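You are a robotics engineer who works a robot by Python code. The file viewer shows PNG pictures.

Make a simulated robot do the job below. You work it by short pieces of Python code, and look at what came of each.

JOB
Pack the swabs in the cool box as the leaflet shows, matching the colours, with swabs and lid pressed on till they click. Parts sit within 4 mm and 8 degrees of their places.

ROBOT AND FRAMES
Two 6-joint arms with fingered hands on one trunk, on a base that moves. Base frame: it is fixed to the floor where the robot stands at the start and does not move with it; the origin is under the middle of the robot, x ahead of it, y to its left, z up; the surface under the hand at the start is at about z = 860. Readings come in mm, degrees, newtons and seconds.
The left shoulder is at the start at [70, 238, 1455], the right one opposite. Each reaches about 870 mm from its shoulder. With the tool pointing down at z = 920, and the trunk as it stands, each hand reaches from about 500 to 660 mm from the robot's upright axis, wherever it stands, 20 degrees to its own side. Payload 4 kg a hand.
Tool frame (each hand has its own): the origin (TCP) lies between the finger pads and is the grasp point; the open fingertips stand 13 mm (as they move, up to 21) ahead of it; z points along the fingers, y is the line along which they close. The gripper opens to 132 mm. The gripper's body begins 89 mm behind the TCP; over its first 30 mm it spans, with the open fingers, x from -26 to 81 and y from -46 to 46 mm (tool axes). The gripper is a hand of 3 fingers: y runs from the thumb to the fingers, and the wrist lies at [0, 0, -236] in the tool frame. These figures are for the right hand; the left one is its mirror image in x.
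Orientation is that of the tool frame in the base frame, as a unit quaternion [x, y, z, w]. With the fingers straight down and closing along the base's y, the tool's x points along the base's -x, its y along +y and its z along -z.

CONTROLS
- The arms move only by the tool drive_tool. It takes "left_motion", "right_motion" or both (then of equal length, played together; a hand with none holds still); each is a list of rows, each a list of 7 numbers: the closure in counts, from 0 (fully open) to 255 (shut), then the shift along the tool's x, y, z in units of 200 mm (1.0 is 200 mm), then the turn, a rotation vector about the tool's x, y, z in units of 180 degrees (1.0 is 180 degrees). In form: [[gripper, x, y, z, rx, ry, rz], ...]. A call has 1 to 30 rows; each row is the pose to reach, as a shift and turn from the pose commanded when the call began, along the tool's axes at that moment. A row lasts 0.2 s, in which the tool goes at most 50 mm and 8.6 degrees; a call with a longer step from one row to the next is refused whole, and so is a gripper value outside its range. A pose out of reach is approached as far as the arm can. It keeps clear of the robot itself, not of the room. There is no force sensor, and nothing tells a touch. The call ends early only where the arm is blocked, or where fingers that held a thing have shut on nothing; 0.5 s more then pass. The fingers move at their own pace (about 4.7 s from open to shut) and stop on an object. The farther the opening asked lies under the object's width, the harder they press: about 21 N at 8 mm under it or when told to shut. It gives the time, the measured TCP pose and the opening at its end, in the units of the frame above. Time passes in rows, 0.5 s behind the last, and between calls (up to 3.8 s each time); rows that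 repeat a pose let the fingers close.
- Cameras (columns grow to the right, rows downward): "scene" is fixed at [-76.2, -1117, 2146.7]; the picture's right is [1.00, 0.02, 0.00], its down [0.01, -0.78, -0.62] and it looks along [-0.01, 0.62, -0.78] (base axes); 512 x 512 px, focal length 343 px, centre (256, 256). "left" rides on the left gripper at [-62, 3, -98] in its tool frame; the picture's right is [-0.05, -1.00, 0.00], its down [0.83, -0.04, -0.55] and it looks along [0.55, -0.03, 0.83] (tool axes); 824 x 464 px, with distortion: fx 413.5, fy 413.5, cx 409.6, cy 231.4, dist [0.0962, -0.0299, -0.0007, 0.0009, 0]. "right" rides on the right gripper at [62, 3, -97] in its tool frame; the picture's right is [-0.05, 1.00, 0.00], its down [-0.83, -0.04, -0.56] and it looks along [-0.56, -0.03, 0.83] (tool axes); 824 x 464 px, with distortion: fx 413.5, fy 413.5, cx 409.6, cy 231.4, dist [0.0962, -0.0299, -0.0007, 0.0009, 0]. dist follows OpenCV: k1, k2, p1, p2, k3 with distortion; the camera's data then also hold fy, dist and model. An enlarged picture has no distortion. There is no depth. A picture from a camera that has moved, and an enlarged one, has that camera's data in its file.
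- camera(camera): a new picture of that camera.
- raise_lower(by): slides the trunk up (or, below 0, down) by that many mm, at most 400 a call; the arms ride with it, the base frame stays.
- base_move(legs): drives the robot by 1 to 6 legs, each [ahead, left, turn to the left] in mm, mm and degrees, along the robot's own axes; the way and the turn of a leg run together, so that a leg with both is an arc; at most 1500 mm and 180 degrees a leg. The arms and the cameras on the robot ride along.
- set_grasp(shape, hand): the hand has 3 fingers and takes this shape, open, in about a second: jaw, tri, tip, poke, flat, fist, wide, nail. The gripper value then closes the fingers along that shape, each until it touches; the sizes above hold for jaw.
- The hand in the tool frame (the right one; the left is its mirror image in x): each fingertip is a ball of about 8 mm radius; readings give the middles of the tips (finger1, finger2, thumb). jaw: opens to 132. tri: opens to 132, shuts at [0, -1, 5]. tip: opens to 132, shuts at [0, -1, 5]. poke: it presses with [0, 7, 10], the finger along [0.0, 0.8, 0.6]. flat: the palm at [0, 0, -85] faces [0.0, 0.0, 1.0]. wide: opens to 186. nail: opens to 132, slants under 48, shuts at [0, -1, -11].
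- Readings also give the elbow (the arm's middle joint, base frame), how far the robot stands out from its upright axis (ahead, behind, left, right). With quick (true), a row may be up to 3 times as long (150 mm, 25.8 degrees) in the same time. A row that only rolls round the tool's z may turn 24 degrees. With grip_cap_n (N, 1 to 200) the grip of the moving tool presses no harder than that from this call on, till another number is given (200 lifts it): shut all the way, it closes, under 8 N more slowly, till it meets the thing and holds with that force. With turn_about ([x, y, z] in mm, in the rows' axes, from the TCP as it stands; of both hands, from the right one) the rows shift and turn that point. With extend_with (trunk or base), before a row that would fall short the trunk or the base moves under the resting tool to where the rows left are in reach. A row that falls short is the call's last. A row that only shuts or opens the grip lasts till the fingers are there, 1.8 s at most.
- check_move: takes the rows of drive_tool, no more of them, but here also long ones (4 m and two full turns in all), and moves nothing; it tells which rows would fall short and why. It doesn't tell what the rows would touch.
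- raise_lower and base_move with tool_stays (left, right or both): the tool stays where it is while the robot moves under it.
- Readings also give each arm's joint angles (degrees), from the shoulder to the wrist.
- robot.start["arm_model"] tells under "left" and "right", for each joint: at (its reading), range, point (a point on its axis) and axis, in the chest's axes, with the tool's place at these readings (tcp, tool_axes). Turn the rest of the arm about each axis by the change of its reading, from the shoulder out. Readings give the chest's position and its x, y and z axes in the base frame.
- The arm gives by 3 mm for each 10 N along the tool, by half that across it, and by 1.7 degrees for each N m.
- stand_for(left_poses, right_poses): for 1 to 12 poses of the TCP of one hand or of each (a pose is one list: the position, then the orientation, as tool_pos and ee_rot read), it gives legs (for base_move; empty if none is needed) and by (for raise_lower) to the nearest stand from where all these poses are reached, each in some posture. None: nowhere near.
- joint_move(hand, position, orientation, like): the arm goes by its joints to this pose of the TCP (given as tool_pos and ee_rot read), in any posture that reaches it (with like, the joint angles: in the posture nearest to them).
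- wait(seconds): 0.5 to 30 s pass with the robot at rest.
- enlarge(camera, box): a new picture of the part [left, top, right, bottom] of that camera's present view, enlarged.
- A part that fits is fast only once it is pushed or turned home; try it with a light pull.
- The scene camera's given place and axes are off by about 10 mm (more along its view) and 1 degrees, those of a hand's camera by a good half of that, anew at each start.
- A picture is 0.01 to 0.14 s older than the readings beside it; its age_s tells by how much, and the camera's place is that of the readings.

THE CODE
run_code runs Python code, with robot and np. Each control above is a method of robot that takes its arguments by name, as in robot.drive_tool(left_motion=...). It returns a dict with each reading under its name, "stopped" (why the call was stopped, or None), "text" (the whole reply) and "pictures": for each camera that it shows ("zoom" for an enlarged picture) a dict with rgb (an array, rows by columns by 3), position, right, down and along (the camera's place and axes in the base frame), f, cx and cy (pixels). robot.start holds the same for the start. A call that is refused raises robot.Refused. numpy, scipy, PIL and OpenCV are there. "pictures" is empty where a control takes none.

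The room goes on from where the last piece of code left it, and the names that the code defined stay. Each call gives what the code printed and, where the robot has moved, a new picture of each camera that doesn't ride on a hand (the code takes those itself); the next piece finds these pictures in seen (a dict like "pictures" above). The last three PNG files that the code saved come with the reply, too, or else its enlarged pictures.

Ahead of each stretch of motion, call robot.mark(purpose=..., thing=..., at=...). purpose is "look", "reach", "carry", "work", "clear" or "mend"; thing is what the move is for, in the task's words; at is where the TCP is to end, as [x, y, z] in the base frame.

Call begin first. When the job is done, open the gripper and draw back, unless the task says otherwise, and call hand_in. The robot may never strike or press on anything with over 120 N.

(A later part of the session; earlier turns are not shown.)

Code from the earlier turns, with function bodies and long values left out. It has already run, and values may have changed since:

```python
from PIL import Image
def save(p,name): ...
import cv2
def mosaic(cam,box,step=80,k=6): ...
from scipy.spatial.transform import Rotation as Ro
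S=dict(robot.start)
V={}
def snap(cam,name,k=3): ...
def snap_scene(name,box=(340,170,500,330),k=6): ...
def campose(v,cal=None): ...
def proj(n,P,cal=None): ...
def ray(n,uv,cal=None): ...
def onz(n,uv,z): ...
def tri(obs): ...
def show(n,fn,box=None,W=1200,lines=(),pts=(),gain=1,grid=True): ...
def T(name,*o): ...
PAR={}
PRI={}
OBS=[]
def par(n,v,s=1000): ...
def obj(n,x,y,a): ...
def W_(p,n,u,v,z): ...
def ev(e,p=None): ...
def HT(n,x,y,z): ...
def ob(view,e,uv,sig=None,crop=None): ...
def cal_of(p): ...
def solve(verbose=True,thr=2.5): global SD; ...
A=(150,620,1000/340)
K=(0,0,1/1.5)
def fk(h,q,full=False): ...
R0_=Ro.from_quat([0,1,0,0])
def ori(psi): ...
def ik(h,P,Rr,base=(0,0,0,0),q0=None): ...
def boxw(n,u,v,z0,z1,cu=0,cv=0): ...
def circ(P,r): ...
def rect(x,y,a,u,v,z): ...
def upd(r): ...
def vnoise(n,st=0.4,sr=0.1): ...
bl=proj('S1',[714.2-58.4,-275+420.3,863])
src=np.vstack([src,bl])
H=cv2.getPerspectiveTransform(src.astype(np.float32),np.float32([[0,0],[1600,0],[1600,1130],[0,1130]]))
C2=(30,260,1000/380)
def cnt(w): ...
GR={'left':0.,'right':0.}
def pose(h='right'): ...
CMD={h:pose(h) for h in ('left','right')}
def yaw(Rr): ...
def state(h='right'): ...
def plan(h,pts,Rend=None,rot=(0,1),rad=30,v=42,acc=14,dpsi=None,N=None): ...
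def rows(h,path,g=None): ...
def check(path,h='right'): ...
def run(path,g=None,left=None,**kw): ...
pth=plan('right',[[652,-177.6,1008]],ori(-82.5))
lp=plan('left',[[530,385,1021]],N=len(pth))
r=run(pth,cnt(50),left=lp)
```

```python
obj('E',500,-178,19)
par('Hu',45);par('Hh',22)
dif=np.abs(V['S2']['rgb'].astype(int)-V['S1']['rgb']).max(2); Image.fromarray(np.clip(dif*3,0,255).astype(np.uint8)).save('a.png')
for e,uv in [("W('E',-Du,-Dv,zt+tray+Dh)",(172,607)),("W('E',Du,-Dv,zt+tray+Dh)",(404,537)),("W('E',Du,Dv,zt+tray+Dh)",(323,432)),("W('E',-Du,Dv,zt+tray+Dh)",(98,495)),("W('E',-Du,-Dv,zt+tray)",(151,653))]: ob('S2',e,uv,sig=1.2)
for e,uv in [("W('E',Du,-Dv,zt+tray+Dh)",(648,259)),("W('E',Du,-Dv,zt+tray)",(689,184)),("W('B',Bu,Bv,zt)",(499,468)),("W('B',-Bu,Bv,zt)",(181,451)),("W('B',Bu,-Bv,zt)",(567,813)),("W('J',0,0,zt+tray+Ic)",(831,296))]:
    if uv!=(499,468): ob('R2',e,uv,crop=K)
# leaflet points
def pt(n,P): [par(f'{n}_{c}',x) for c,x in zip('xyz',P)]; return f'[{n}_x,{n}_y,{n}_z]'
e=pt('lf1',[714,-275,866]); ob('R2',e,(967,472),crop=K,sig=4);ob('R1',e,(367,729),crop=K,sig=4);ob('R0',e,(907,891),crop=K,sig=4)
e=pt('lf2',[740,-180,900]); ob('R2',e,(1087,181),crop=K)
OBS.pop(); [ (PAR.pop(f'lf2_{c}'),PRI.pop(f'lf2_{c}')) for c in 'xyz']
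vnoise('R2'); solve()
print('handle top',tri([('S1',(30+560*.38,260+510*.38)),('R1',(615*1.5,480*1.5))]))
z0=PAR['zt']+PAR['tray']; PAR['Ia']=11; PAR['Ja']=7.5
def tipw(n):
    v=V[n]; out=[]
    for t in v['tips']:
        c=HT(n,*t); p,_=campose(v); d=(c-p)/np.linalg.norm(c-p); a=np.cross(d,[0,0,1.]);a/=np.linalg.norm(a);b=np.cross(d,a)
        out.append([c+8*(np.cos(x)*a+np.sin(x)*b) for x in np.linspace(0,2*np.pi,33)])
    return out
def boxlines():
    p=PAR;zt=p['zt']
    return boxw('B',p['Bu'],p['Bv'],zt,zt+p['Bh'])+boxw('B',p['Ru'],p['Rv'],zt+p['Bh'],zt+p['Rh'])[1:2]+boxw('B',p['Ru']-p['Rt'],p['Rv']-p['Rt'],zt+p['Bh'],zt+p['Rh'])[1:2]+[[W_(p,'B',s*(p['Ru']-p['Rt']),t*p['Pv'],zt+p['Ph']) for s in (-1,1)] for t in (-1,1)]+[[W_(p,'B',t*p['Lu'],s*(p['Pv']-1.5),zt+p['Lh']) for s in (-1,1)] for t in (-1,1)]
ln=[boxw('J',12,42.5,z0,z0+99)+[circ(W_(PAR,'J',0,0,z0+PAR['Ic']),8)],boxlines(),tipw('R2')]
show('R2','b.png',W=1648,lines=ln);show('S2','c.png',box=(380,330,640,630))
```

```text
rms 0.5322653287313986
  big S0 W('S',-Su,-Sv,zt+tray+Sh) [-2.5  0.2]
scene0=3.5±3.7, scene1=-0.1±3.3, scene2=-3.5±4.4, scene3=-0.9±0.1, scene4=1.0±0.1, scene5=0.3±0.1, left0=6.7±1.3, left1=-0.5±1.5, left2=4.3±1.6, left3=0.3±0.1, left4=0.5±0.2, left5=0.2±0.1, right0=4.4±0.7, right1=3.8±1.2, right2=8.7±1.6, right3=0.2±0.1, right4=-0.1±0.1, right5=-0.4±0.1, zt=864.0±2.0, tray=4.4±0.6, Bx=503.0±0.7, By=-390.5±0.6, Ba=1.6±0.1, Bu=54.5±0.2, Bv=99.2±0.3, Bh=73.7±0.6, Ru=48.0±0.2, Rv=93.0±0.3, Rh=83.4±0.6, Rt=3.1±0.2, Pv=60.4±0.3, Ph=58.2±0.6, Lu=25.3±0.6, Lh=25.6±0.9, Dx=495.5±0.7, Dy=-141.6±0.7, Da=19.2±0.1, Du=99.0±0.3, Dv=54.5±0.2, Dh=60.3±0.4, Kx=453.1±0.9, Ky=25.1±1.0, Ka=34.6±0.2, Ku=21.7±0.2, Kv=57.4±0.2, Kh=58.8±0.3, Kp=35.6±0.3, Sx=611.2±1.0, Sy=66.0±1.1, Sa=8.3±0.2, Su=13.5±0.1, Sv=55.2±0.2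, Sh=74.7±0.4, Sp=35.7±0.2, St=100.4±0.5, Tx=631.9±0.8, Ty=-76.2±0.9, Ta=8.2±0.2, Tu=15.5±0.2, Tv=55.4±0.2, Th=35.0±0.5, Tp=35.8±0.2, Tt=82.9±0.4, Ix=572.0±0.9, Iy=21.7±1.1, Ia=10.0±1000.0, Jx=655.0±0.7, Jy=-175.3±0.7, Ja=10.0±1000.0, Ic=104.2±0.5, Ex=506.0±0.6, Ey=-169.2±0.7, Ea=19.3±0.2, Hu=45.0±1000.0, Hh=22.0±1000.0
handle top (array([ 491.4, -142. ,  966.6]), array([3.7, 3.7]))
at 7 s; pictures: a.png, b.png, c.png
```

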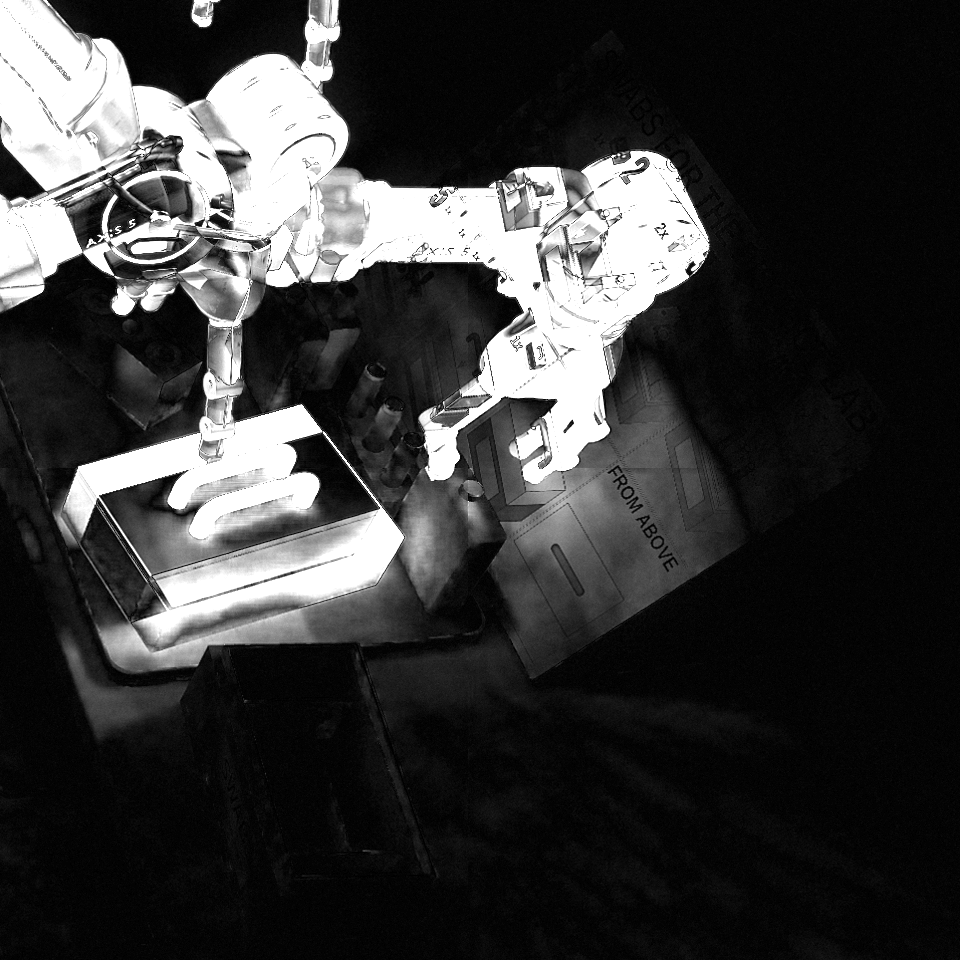

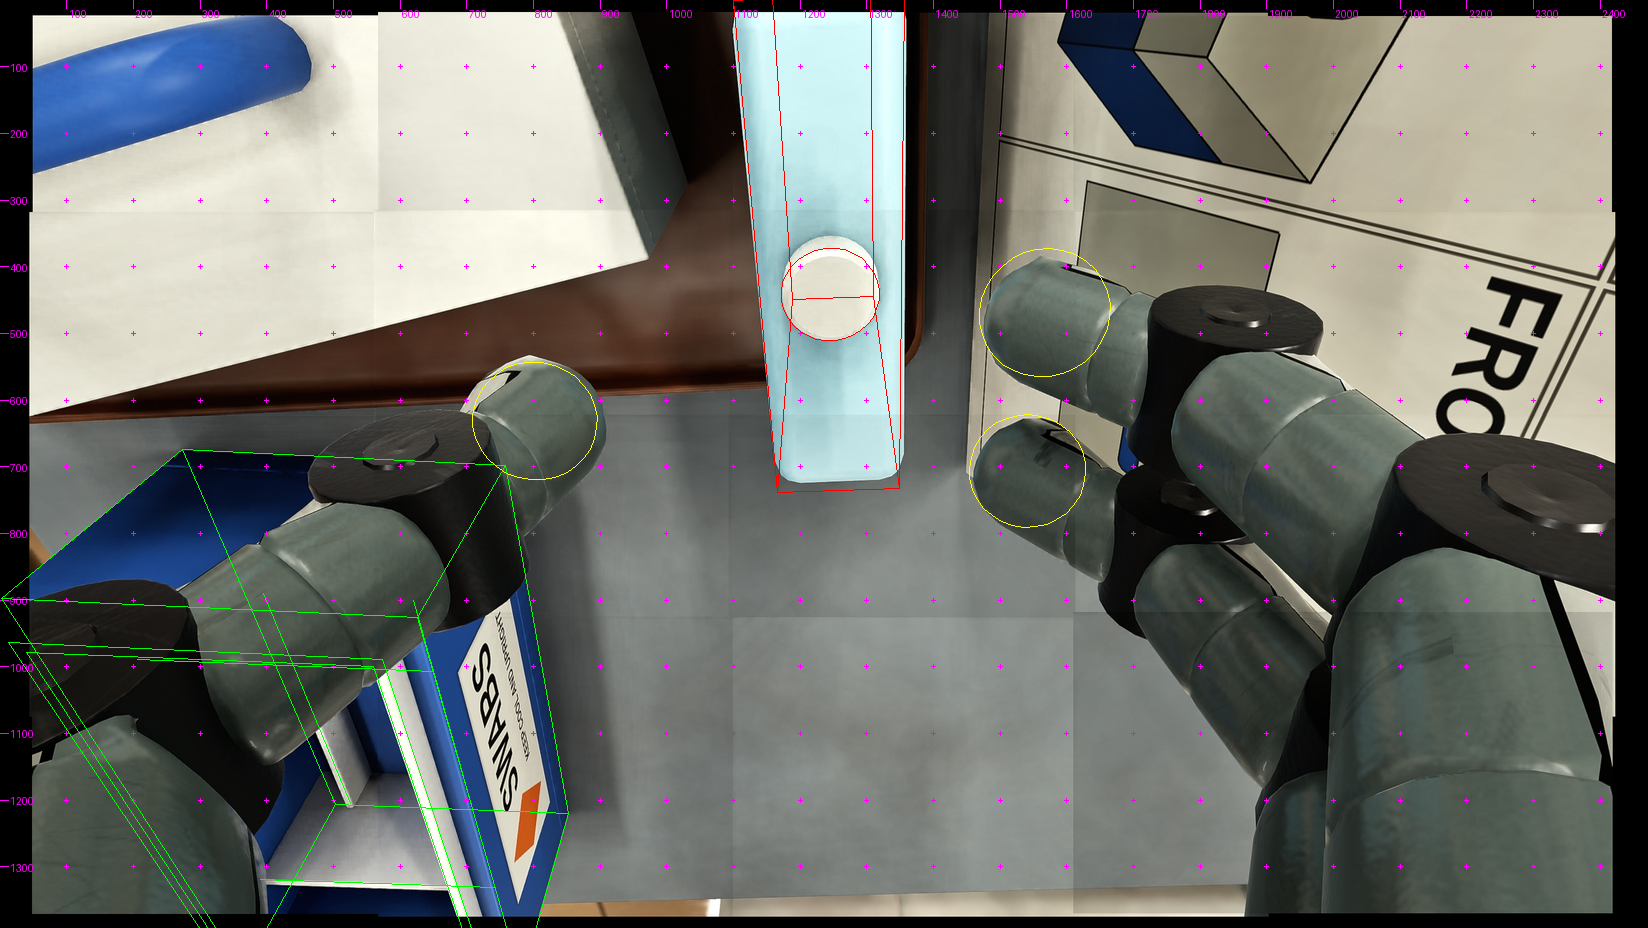

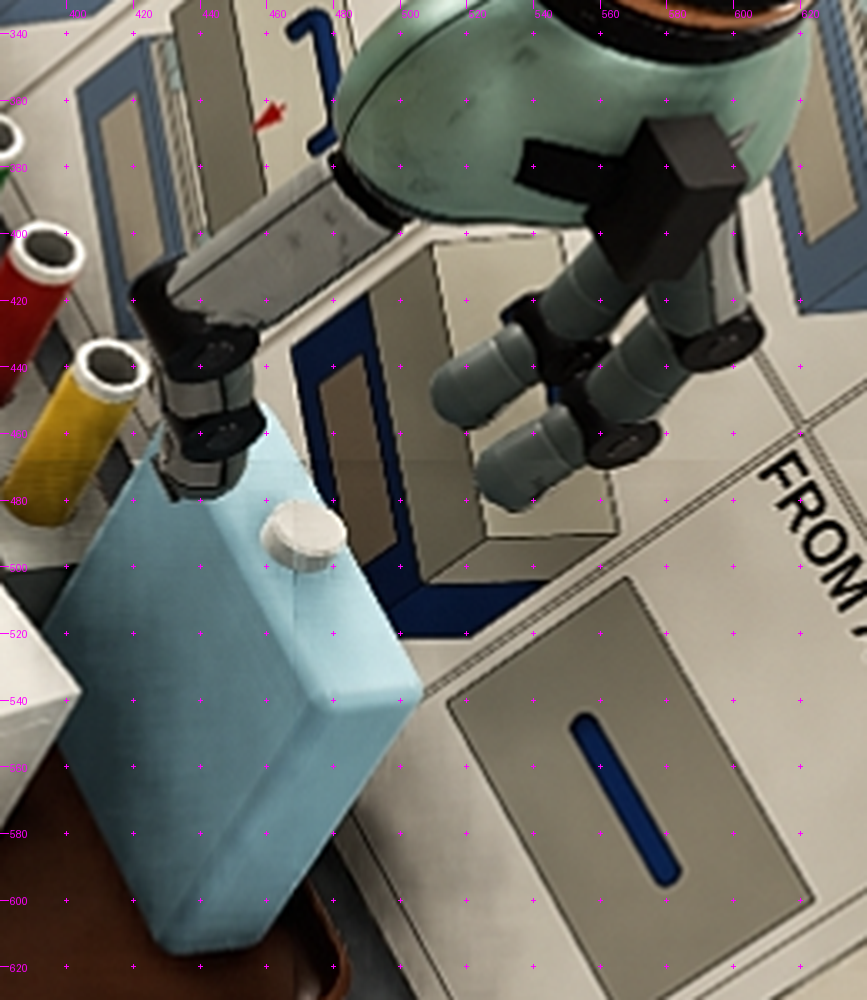

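```python
def intool(n,uv,ax,val):
    v=V[n]; p,d=ray(n,uv); Ri=Ro.from_quat(v['tq']).inv(); p=Ri.apply(p-v['tp']); d=Ri.apply(d); return p+d*(val-p[ax])/d[ax]
for nm,uv,x in [('f1 dist',(1237,310),22),('f1 mid',(1570,490),23),('f2 dist',(1195,493),-2),('th dist',(400,448),11),('th mid',(30,650),12)]:
    print(nm,intool('R2',np.array(uv)*1.5,0,x))
for e,uv in [("W('B',Bu,l_v,zt+l_1)",(457,675)),("W('B',Bu,-l_v,zt+l_1)",(518,904)),("W('B',Bu,-l_v,zt+l_0)",(550,803)),("W('B',Bu,-d_v-d_a,zt+d_h)",(514,863)),("W('B',Bu,-d_v+d_a,zt+d_h)",(541,781))][1:3]: ob('R2',e,uv,crop=K)
for t,uv in zip(V['R2']['tips'],[(1049,320),(1032,475),(541,420)]): ob('R2',f"HT('R2',{t[0]},{t[1]},{t[2]})",uv,crop=K,sig=8)
solve()
```

```text
f1 dist [ 22.   45.8 -17.9]
f1 mid [ 23.   53.4 -49.7]
f2 dist [ -2.   47.8 -14.8]
th dist [ 11.  -39.2 -19.4]
th mid [ 12.  -54.8 -48.5]
rms 0.5359260644114912
  big S0 W('S',-Su,-Sv,zt+tray+Sh) [-2.5  0.2]
scene0=5.1±3.5, scene1=0.1±3.2, scene2=-3.1±3.8, scene3=-0.9±0.1, scene4=0.9±0.1, scene5=0.2±0.1, left0=6.8±1.1, left1=-0.2±1.1, left2=4.9±1.0, left3=0.3±0.1, left4=0.5±0.2, left5=0.2±0.1, right0=4.0±0.6, right1=3.7±0.6, right2=8.9±1.0, right3=0.3±0.1, right4=-0.0±0.1, right5=-0.5±0.1, zt=863.7±1.1, tray=4.6±0.6, Bx=502.9±0.6, By=-390.5±0.6, Ba=1.7±0.1, Bu=54.5±0.2, Bv=99.1±0.3, Bh=74.0±0.6, Ru=48.0±0.2, Rv=92.9±0.3, Rh=83.7±0.5, Rt=3.1±0.2, Pv=60.4±0.3, Ph=58.4±0.6, Lu=25.3±0.6, Lh=25.9±0.8, Dx=495.2±0.5, Dy=-141.7±0.5, Da=19.3±0.1, Du=98.9±0.3, Dv=54.5±0.2, Dh=60.2±0.4, Kx=452.7±0.7, Ky=24.9±0.8, Ka=34.6±0.2, Ku=21.6±0.2, Kv=57.4±0.2, Kh=58.8±0.3, Kp=35.6±0.3, Sx=610.7±0.8, Sy=65.9±0.8, Sa=8.3±0.2, Su=13.5±0.1, Sv=55.2±0.2, Sh=74.7±0.4, Sp=35.7±0.2, St=100.3±0.4, Tx=631.4±0.6, Ty=-76.3±0.7, Ta=8.2±0.2, Tu=15.5±0.2, Tv=55.4±0.2, Th=35.0±0.5, Tp=35.8±0.2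, Tt=82.8±0.4, Ix=571.5±0.8, Iy=21.6±0.8, Ia=10.0±1000.0, Jx=654.6±0.4, Jy=-175.2±0.5, Ja=10.0±1000.0, Ic=104.1±0.5, Ex=505.7±0.5, Ey=-169.1±0.6, Ea=19.4±0.2, Hu=45.0±1000.0, Hh=22.0±1000.0
at 7 s; pictures: none, as the robot has not moved
```

```python
def sync(): CMD['right']=pose()
def uvec(a): return np.array([np.cos(np.radians(a)),np.sin(np.radians(a)),0])
sync()
tg=np.array([654.6,-175.2,961.8])+0.4*uvec(7.5)
pth=plan('right',[tg+[0,0,22],tg],ori(-82.5),v=22,acc=10)
r=run(pth+[pth[-1]],[GR['right']]*len(pth)+[cnt(13)])
snap('right','R3',k=2)
z0=PAR['zt']+PAR['tray']; PAR['Ia']=11; PAR['Ja']=7.5; PRI['Ia']=(11,1);PRI['Ja']=(7.5,1)
ln=[boxw('J',12,42,z0,z0+98.5)+[circ(W_(PAR,'J',0,0,z0+PAR['Ic']),8)],boxlines(),tipw('R3')]
show('R3','b.png',W=1648,lines=ln)
p_,d_=ray('S0',(150+537*.34,620+348*.34)); c_=W_(PAR,'B',0,PAR['Pv']-1.5,0); n_=uvec(PAR['Ba']+90); print('floor',p_+d_*((c_-p_)@n_)/(d_@n_))
```

```text
right t 10.4 pos [ 656.2 -174.5  962.7] ypr [-82.94, -0.07, -0.25] w 25.1 | cmd [ 655.  -175.1  961.8] [-82.5, 0.0, 0.0] meas-cmd [1.2 0.6 0.9] tips [[12.0, 19.0, 4.1], [-11.7, 19.3, 4.3], [0.4, -17.8, 2.8]] q [41.2, 16.6, 0.0, 38.6, 12.4, -81.2, -10.0] chest [4.4, 121.8, 1490.2]
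floor [ 546.6 -330.3  873.5]
at 10 s; pictures: scene, b.png
```

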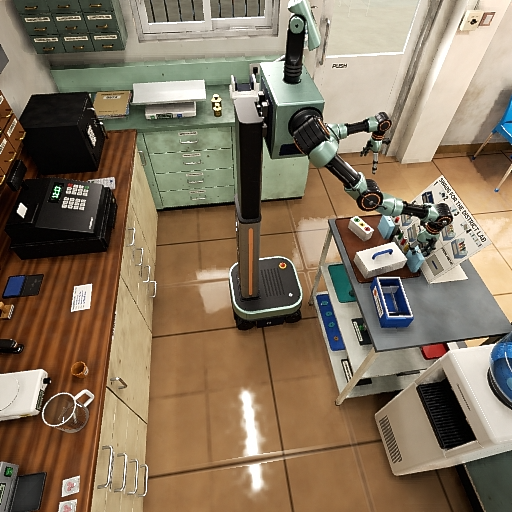

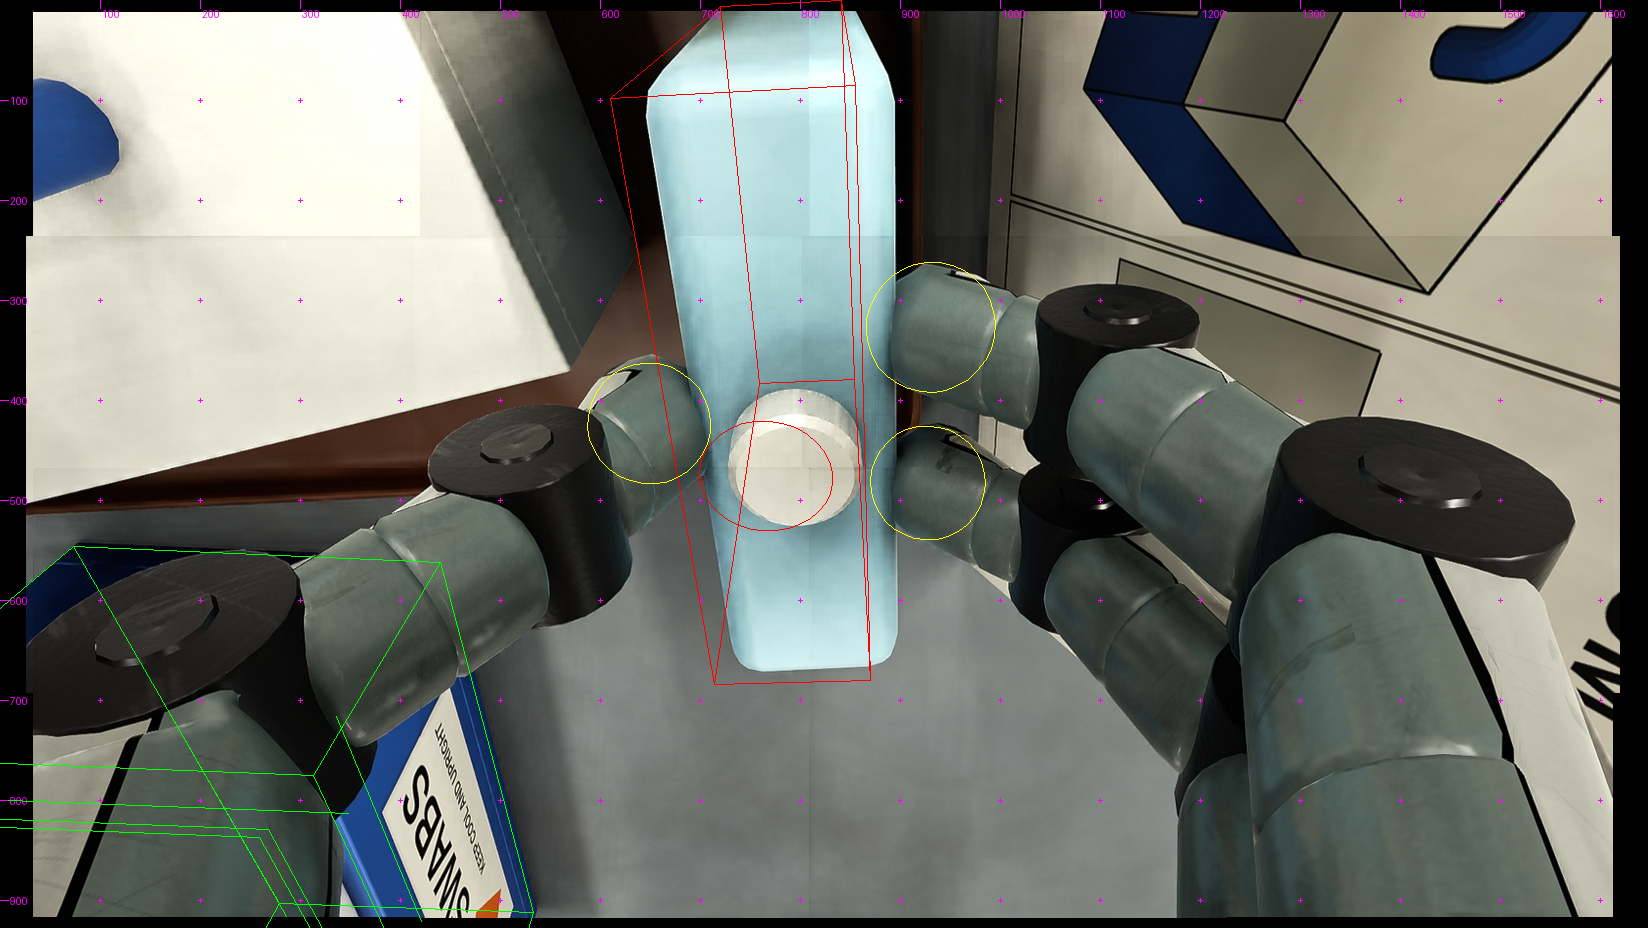

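```python
sync(); p0=CMD['right'][0]
tg=W_(PAR,'B',0,-76,1057)
pth=plan('right',[[p0[0],p0[1],1075],[tg[0],tg[1],1068],tg],ori(PAR['Ba']),rot=(0.15,0.95),rad=[(60,70),(25,11)],acc=12)
check(pth)
robot.mark(purpose='carry',thing='ice pack',at=[float(tg[0]),float(tg[1]),967])
r=run(pth)
snap('right','R4');snap_scene('S4')
def handbox(n,c,hx,hy,z0,z1,rv=(0,0,0)):
    Rr=Ro.from_rotvec(np.radians(rv)); f=lambda x,y,z:HT(n,*(np.array(c)+Rr.apply([x,y,z])))
    q=[(-hx,-hy),(hx,-hy),(hx,hy),(-hx,hy),(-hx,-hy)]
    return [[f(a,b,z) for a,b in q] for z in (z0,z1)]+[[f(a,b,z) for z in (z0,z1)] for a,b in q[:4]]
def handcirc(n,c,r,z,rv=(0,0,0)):
    Rr=Ro.from_rotvec(np.radians(rv)); return [HT(n,*(np.array(c)+Rr.apply([r*np.cos(a),r*np.sin(a),z]))) for a in np.linspace(0,2*np.pi,41)]
c=(0,1.8,-4)
ln=[handbox('R4',c,42,12,0,98.5)+[handcirc('R4',c,8,-5.6)],boxlines(),tipw('R4')]
show('R4','b.png',W=1648,lines=ln);show('S4','c.png',box=(150,600,560,960),lines=ln)
```

```text
17 rows: every row is in reach
right fingertips at the last pose, as now bent (base frame): [[493.0, -448.0, 1053.0], [517.0, -447.0, 1053.0], [506.0, -485.0, 1054.0]]
right t 14.6 pos [ 504.7 -467.  1057.5] ypr [1.95, -0.34, -0.23] w 25.0 | cmd [ 505.2 -466.5 1057. ] [1.69, 0.0, 0.0] meas-cmd [-0.5 -0.5  0.5] tips [[12.0, 19.0, 4.1], [-11.7, 19.3, 4.3], [0.4, -17.8, 2.8]] q [4.9, 62.7, 0.0, 65.3, 62.9, -83.0, -103.8] chest [3.9, 119.4, 1488.4]
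at 15 s; pictures: scene, b.png, c.png
```

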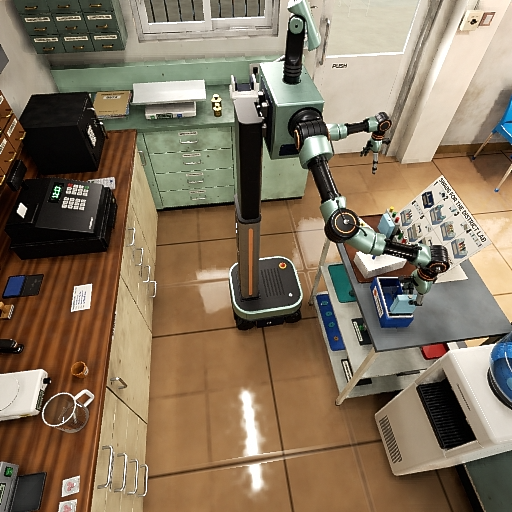

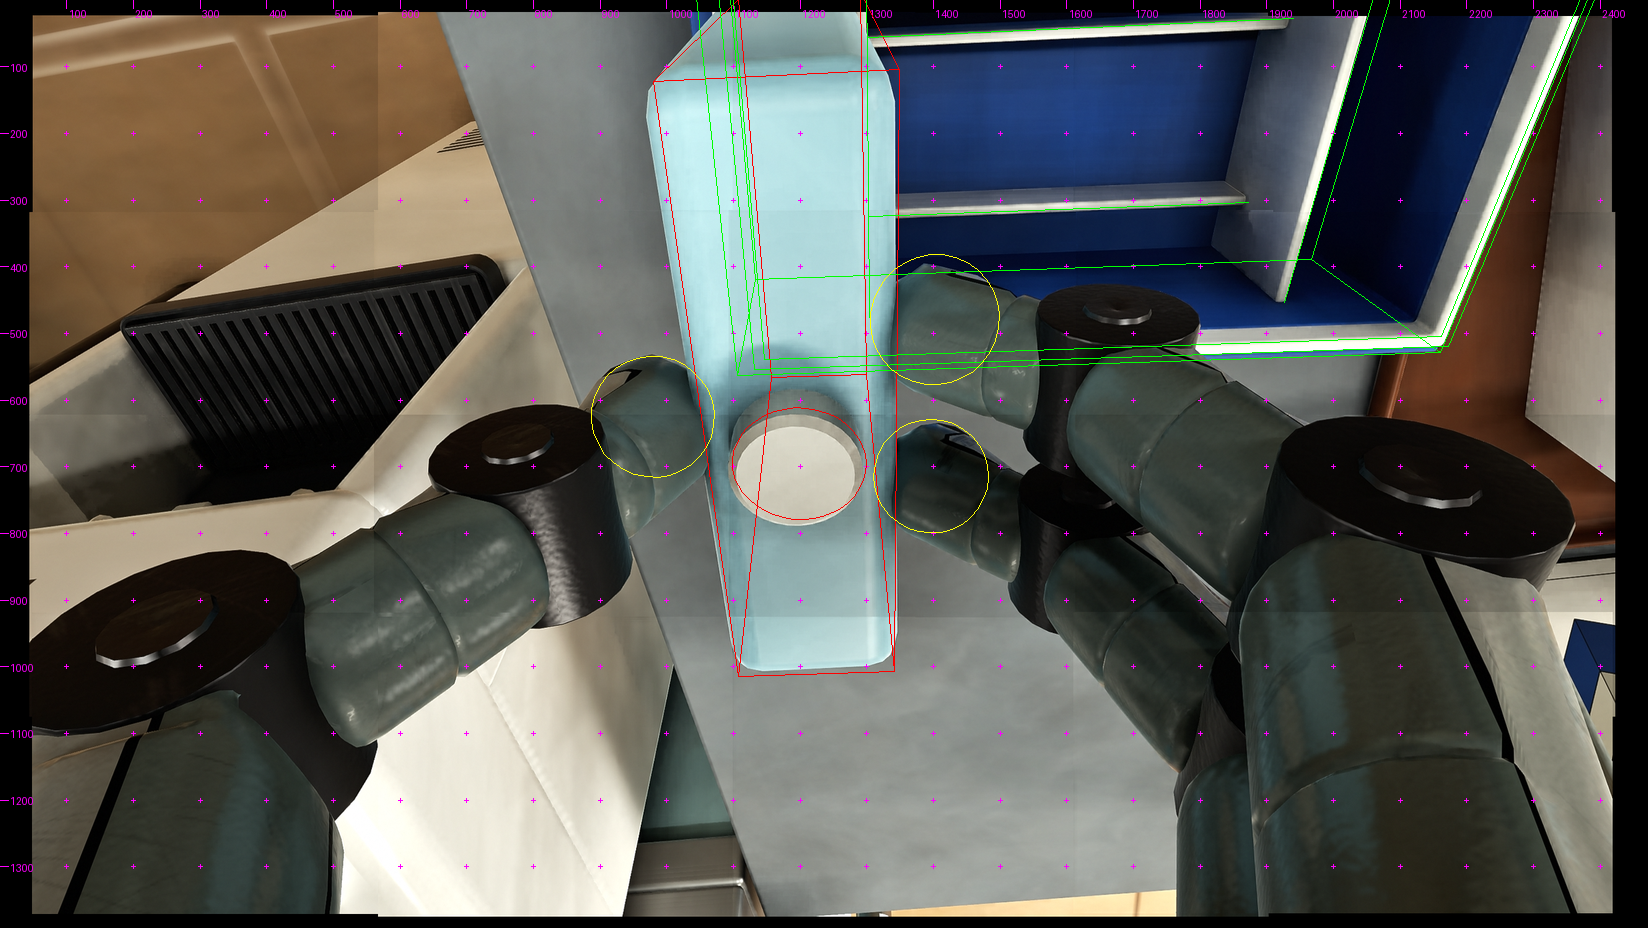

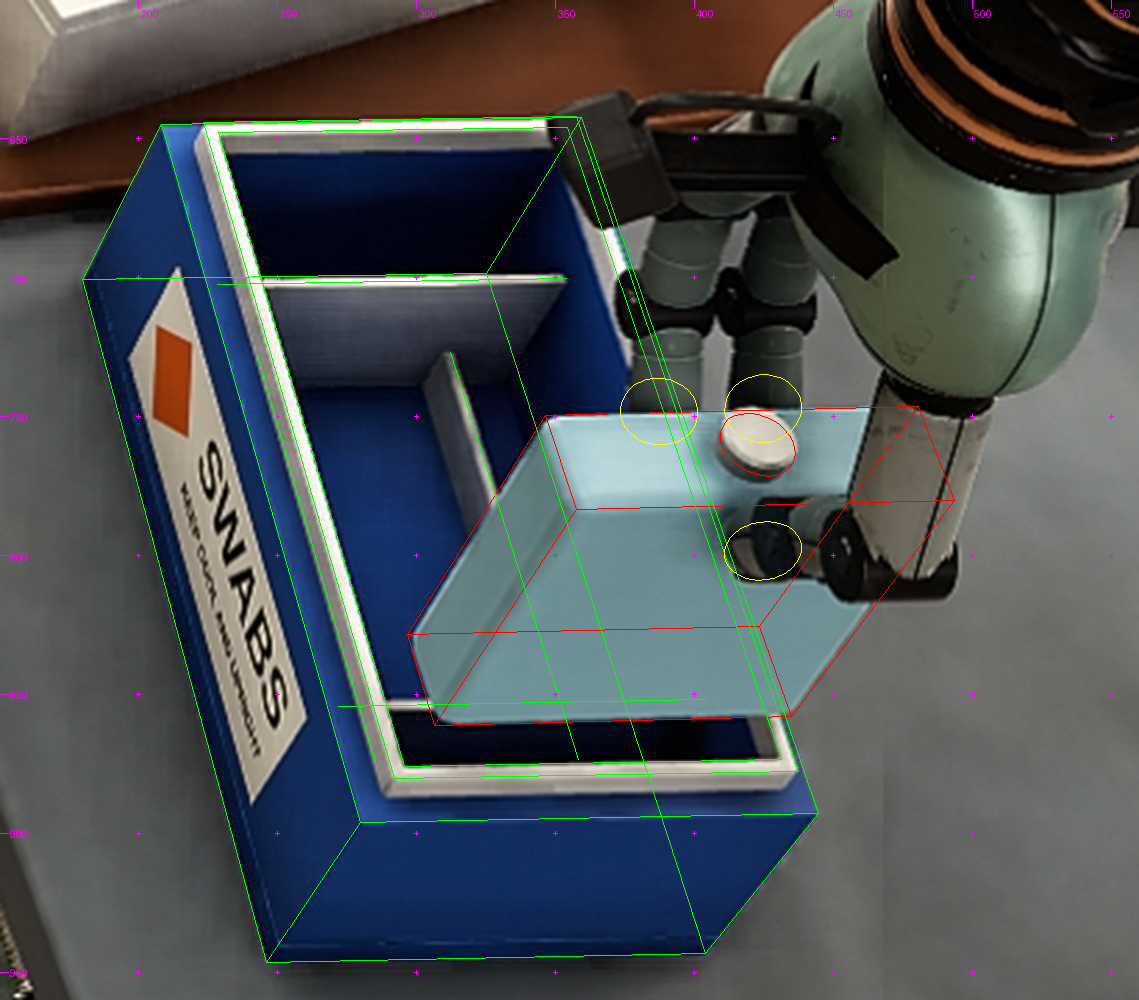

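```python
par('Fl',8)
for e,uv in [("W('B',Ru,Rv,zt+Rh)",(1444,348)),("W('B',Ru-Rt,Rv-Rt,zt+Rh)",(1430,337)),("W('B',Ru-Rt,Pv,zt+Ph)",(1281,302)),("W('B',Lu,Pv-1.2,zt+Lh)",(1245,198)),("W('B',-Lu,Pv-1.2,zt+Lh)",(1288,23)),("W('B',Ru-Rt,Pv-1.2,zt+Fl)",(1212,246))]: ob('R4',e,uv,crop=K)
ob('S0',"W('B',Ru-Rt,Pv-1.2,zt+Fl)",(537,348),crop=A)
vnoise('R4',0.5,0.15); solve()
print([ (n,np.round([PAR[f'{n}_{i}'] for i in range(6)],2).tolist()) for n in ('R0','R1','R2','R4')])
c=(0,1.3,-4.8)
ln=[handbox('R4',c,42.3,12.4,0,99)+[handcirc('R4',c,8,-5.6)],boxlines()]
show('R4','a.png',box=(1700,0,2400,600),lines=ln);show('R4','b.png',box=(850,0,1500,400),lines=ln);show('S4','c.png',box=(270,730,500,900),lines=ln)
```

```text
rms 0.5776203660209666
  big S0 W('S',-Su,-Sv,zt+tray+Sh) [-2.5  0.2]
  big R4 W('B',Ru-Rt,Rv-Rt,zt+Rh) [ 7.4 -1.2]
scene0=5.3±3.3, scene1=1.0±3.1, scene2=-4.6±3.4, scene3=-0.9±0.1, scene4=0.9±0.1, scene5=0.2±0.1, left0=6.5±1.0, left1=-0.3±1.1, left2=4.8±1.0, left3=0.3±0.1, left4=0.5±0.1, left5=0.2±0.1, right0=4.0±0.6, right1=3.7±0.6, right2=8.8±1.0, right3=0.3±0.1, right4=0.0±0.1, right5=-0.5±0.1, zt=863.4±1.0, tray=4.7±0.6, Bx=503.0±0.6, By=-390.7±0.6, Ba=1.7±0.1, Bu=54.6±0.2, Bv=99.2±0.3, Bh=74.0±0.6, Ru=48.1±0.2, Rv=93.0±0.3, Rh=83.7±0.5, Rt=3.2±0.2, Pv=60.3±0.3, Ph=58.6±0.6, Lu=24.5±0.3, Lh=26.0±0.7, Dx=495.2±0.5, Dy=-141.7±0.5, Da=19.3±0.1, Du=99.0±0.2, Dv=54.5±0.2, Dh=60.3±0.4, Kx=452.7±0.7, Ky=25.1±0.7, Ka=34.6±0.2, Ku=21.7±0.2, Kv=57.5±0.2, Kh=58.8±0.3, Kp=35.7±0.3, Sx=610.8±0.7, Sy=66.1±0.8, Sa=8.3±0.2, Su=13.5±0.1, Sv=55.2±0.2, Sh=74.8±0.4, Sp=35.7±0.2, St=100.4±0.4, Tx=631.5±0.6, Ty=-76.2±0.6, Ta=8.2±0.2, Tu=15.5±0.2, Tv=55.4±0.2, Th=35.0±0.5, Tp=35.8±0.2, Tt=82.9±0.4, Ix=571.6±0.7, Iy=21.8±0.8, Ia=11.0±1.0, Jx=654.7±0.4, Jy=-175.2±0.5, Ja=7.5±1.0, Ic=104.2±0.5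, Ex=505.7±0.5, Ey=-169.1±0.6, Ea=19.4±0.2, Hu=45.0±1000.0, Hh=22.0±1000.0, Fl=10.2±0.9
[('R0', [-0.25, 0.17, 0.12, -0.03, -0.09, 0.05]), ('R1', [0.39, -0.19, -0.18, 0.02, -0.0, -0.04]), ('R2', [-0.22, 0.01, 0.24, 0.04, 0.04, -0.04]), ('R4', [0.22, 0.07, -0.17, -0.06, 0.1, 0.02])]
at 15 s; pictures: a.png, b.png, c.png
```

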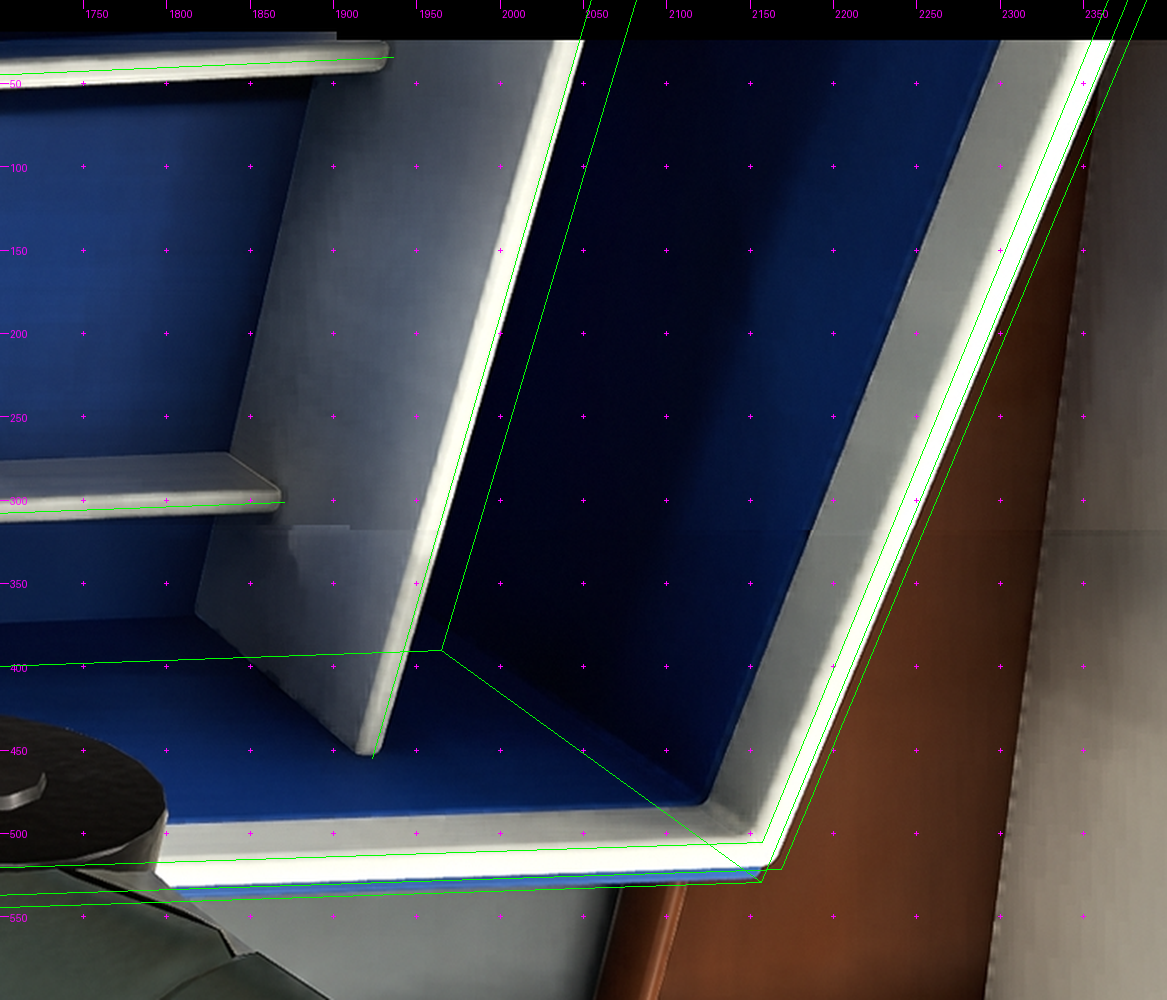

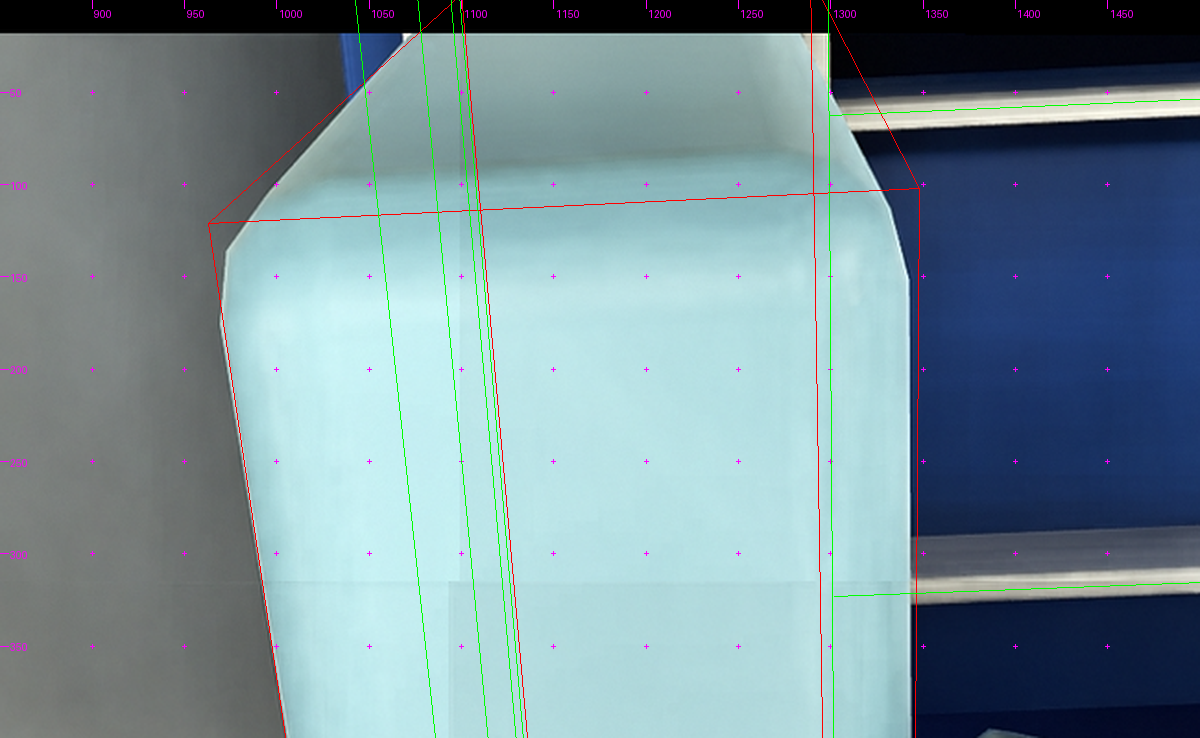

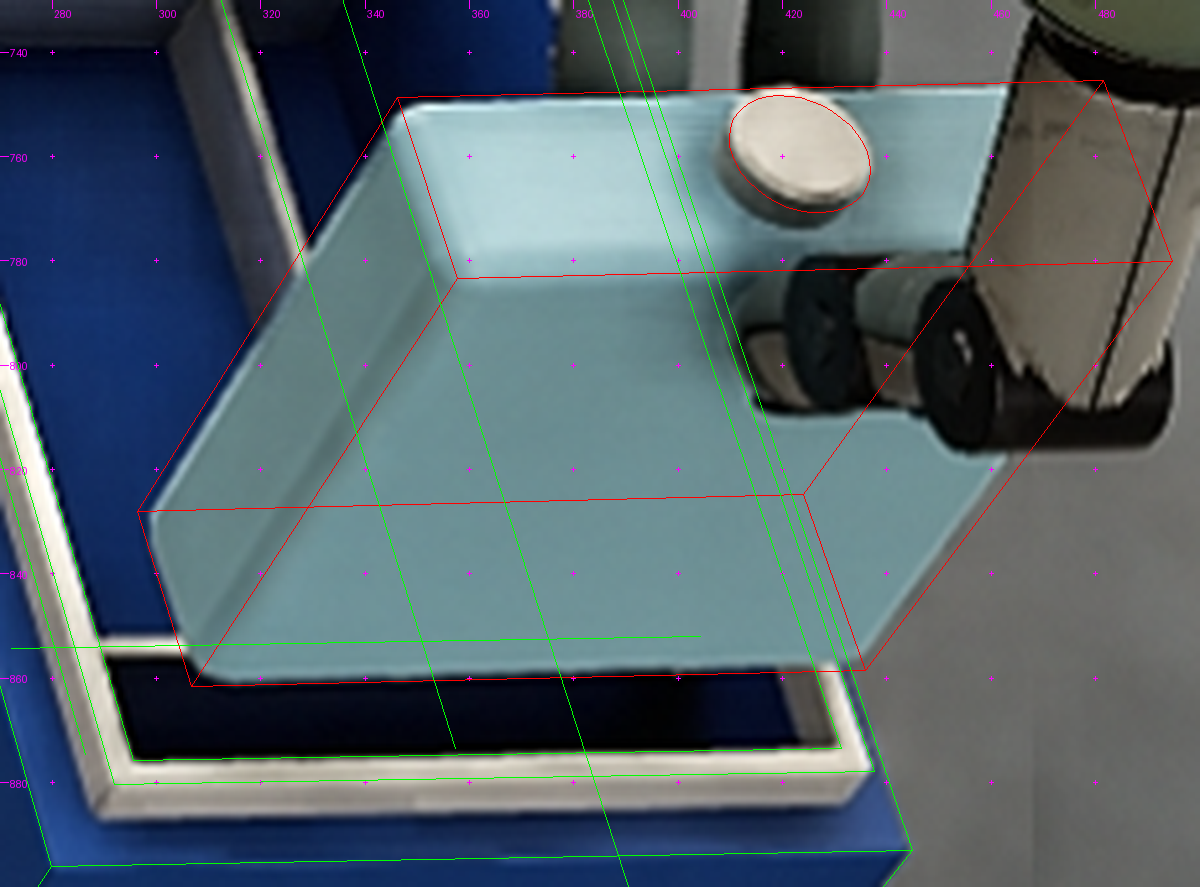

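```python
sync()
tg=W_(PAR,'B',0,-75.2-1.1,1008)
r=run(plan('right',[tg+[0,0,36],tg],ori(PAR['Ba']),rot=(0,0.4),v=16,acc=8,rad=6))
e=pose()[0]-tg
if abs(e[2])<1.8 and not r['stopped']:
    snap('right','R5',k=2)
    ln=[handbox('R5',c,42.3,12.4,0,99)+[handcirc('R5',c,8,-5.6)],boxlines()]
    show('R5','b.png',W=1648,lines=ln)
```

```text
right t 16.3 pos [ 506.3 -467.4 1015.2] ypr [1.95, 0.0, -0.23] w 25.2 | cmd [ 505.3 -467.  1008. ] [1.66, 0.0, 0.0] meas-cmd [ 1.  -0.4  7.2] tips [[11.9, 17.9, 3.9], [-11.7, 19.3, 4.3], [-0.8, -19.1, 3.0]] q [10.5, 55.7, 0.0, 56.6, 55.1, -81.1, -109.3] chest [0.4, 121.3, 1490.1]
at 16 s; pictures: scene
```

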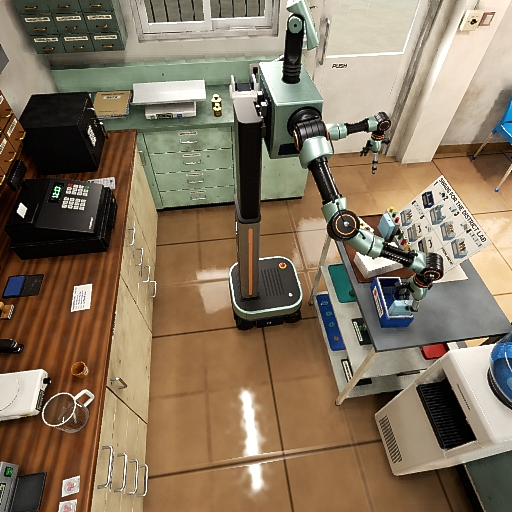

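```python
snap('right','R5');snap_scene('S5')
ln=[handbox('R5',c,42.3,12.2,0,99)+[handcirc('R5',c,8,-5.6)],boxlines()]
show('R5','b.png',W=1648,lines=ln);show('S5','c.png',box=(150,600,560,960),lines=ln);show('R5','a.png',box=(850,0,1500,400),lines=ln)
```

```text
at 16 s; pictures: b.png, c.png, a.png
```

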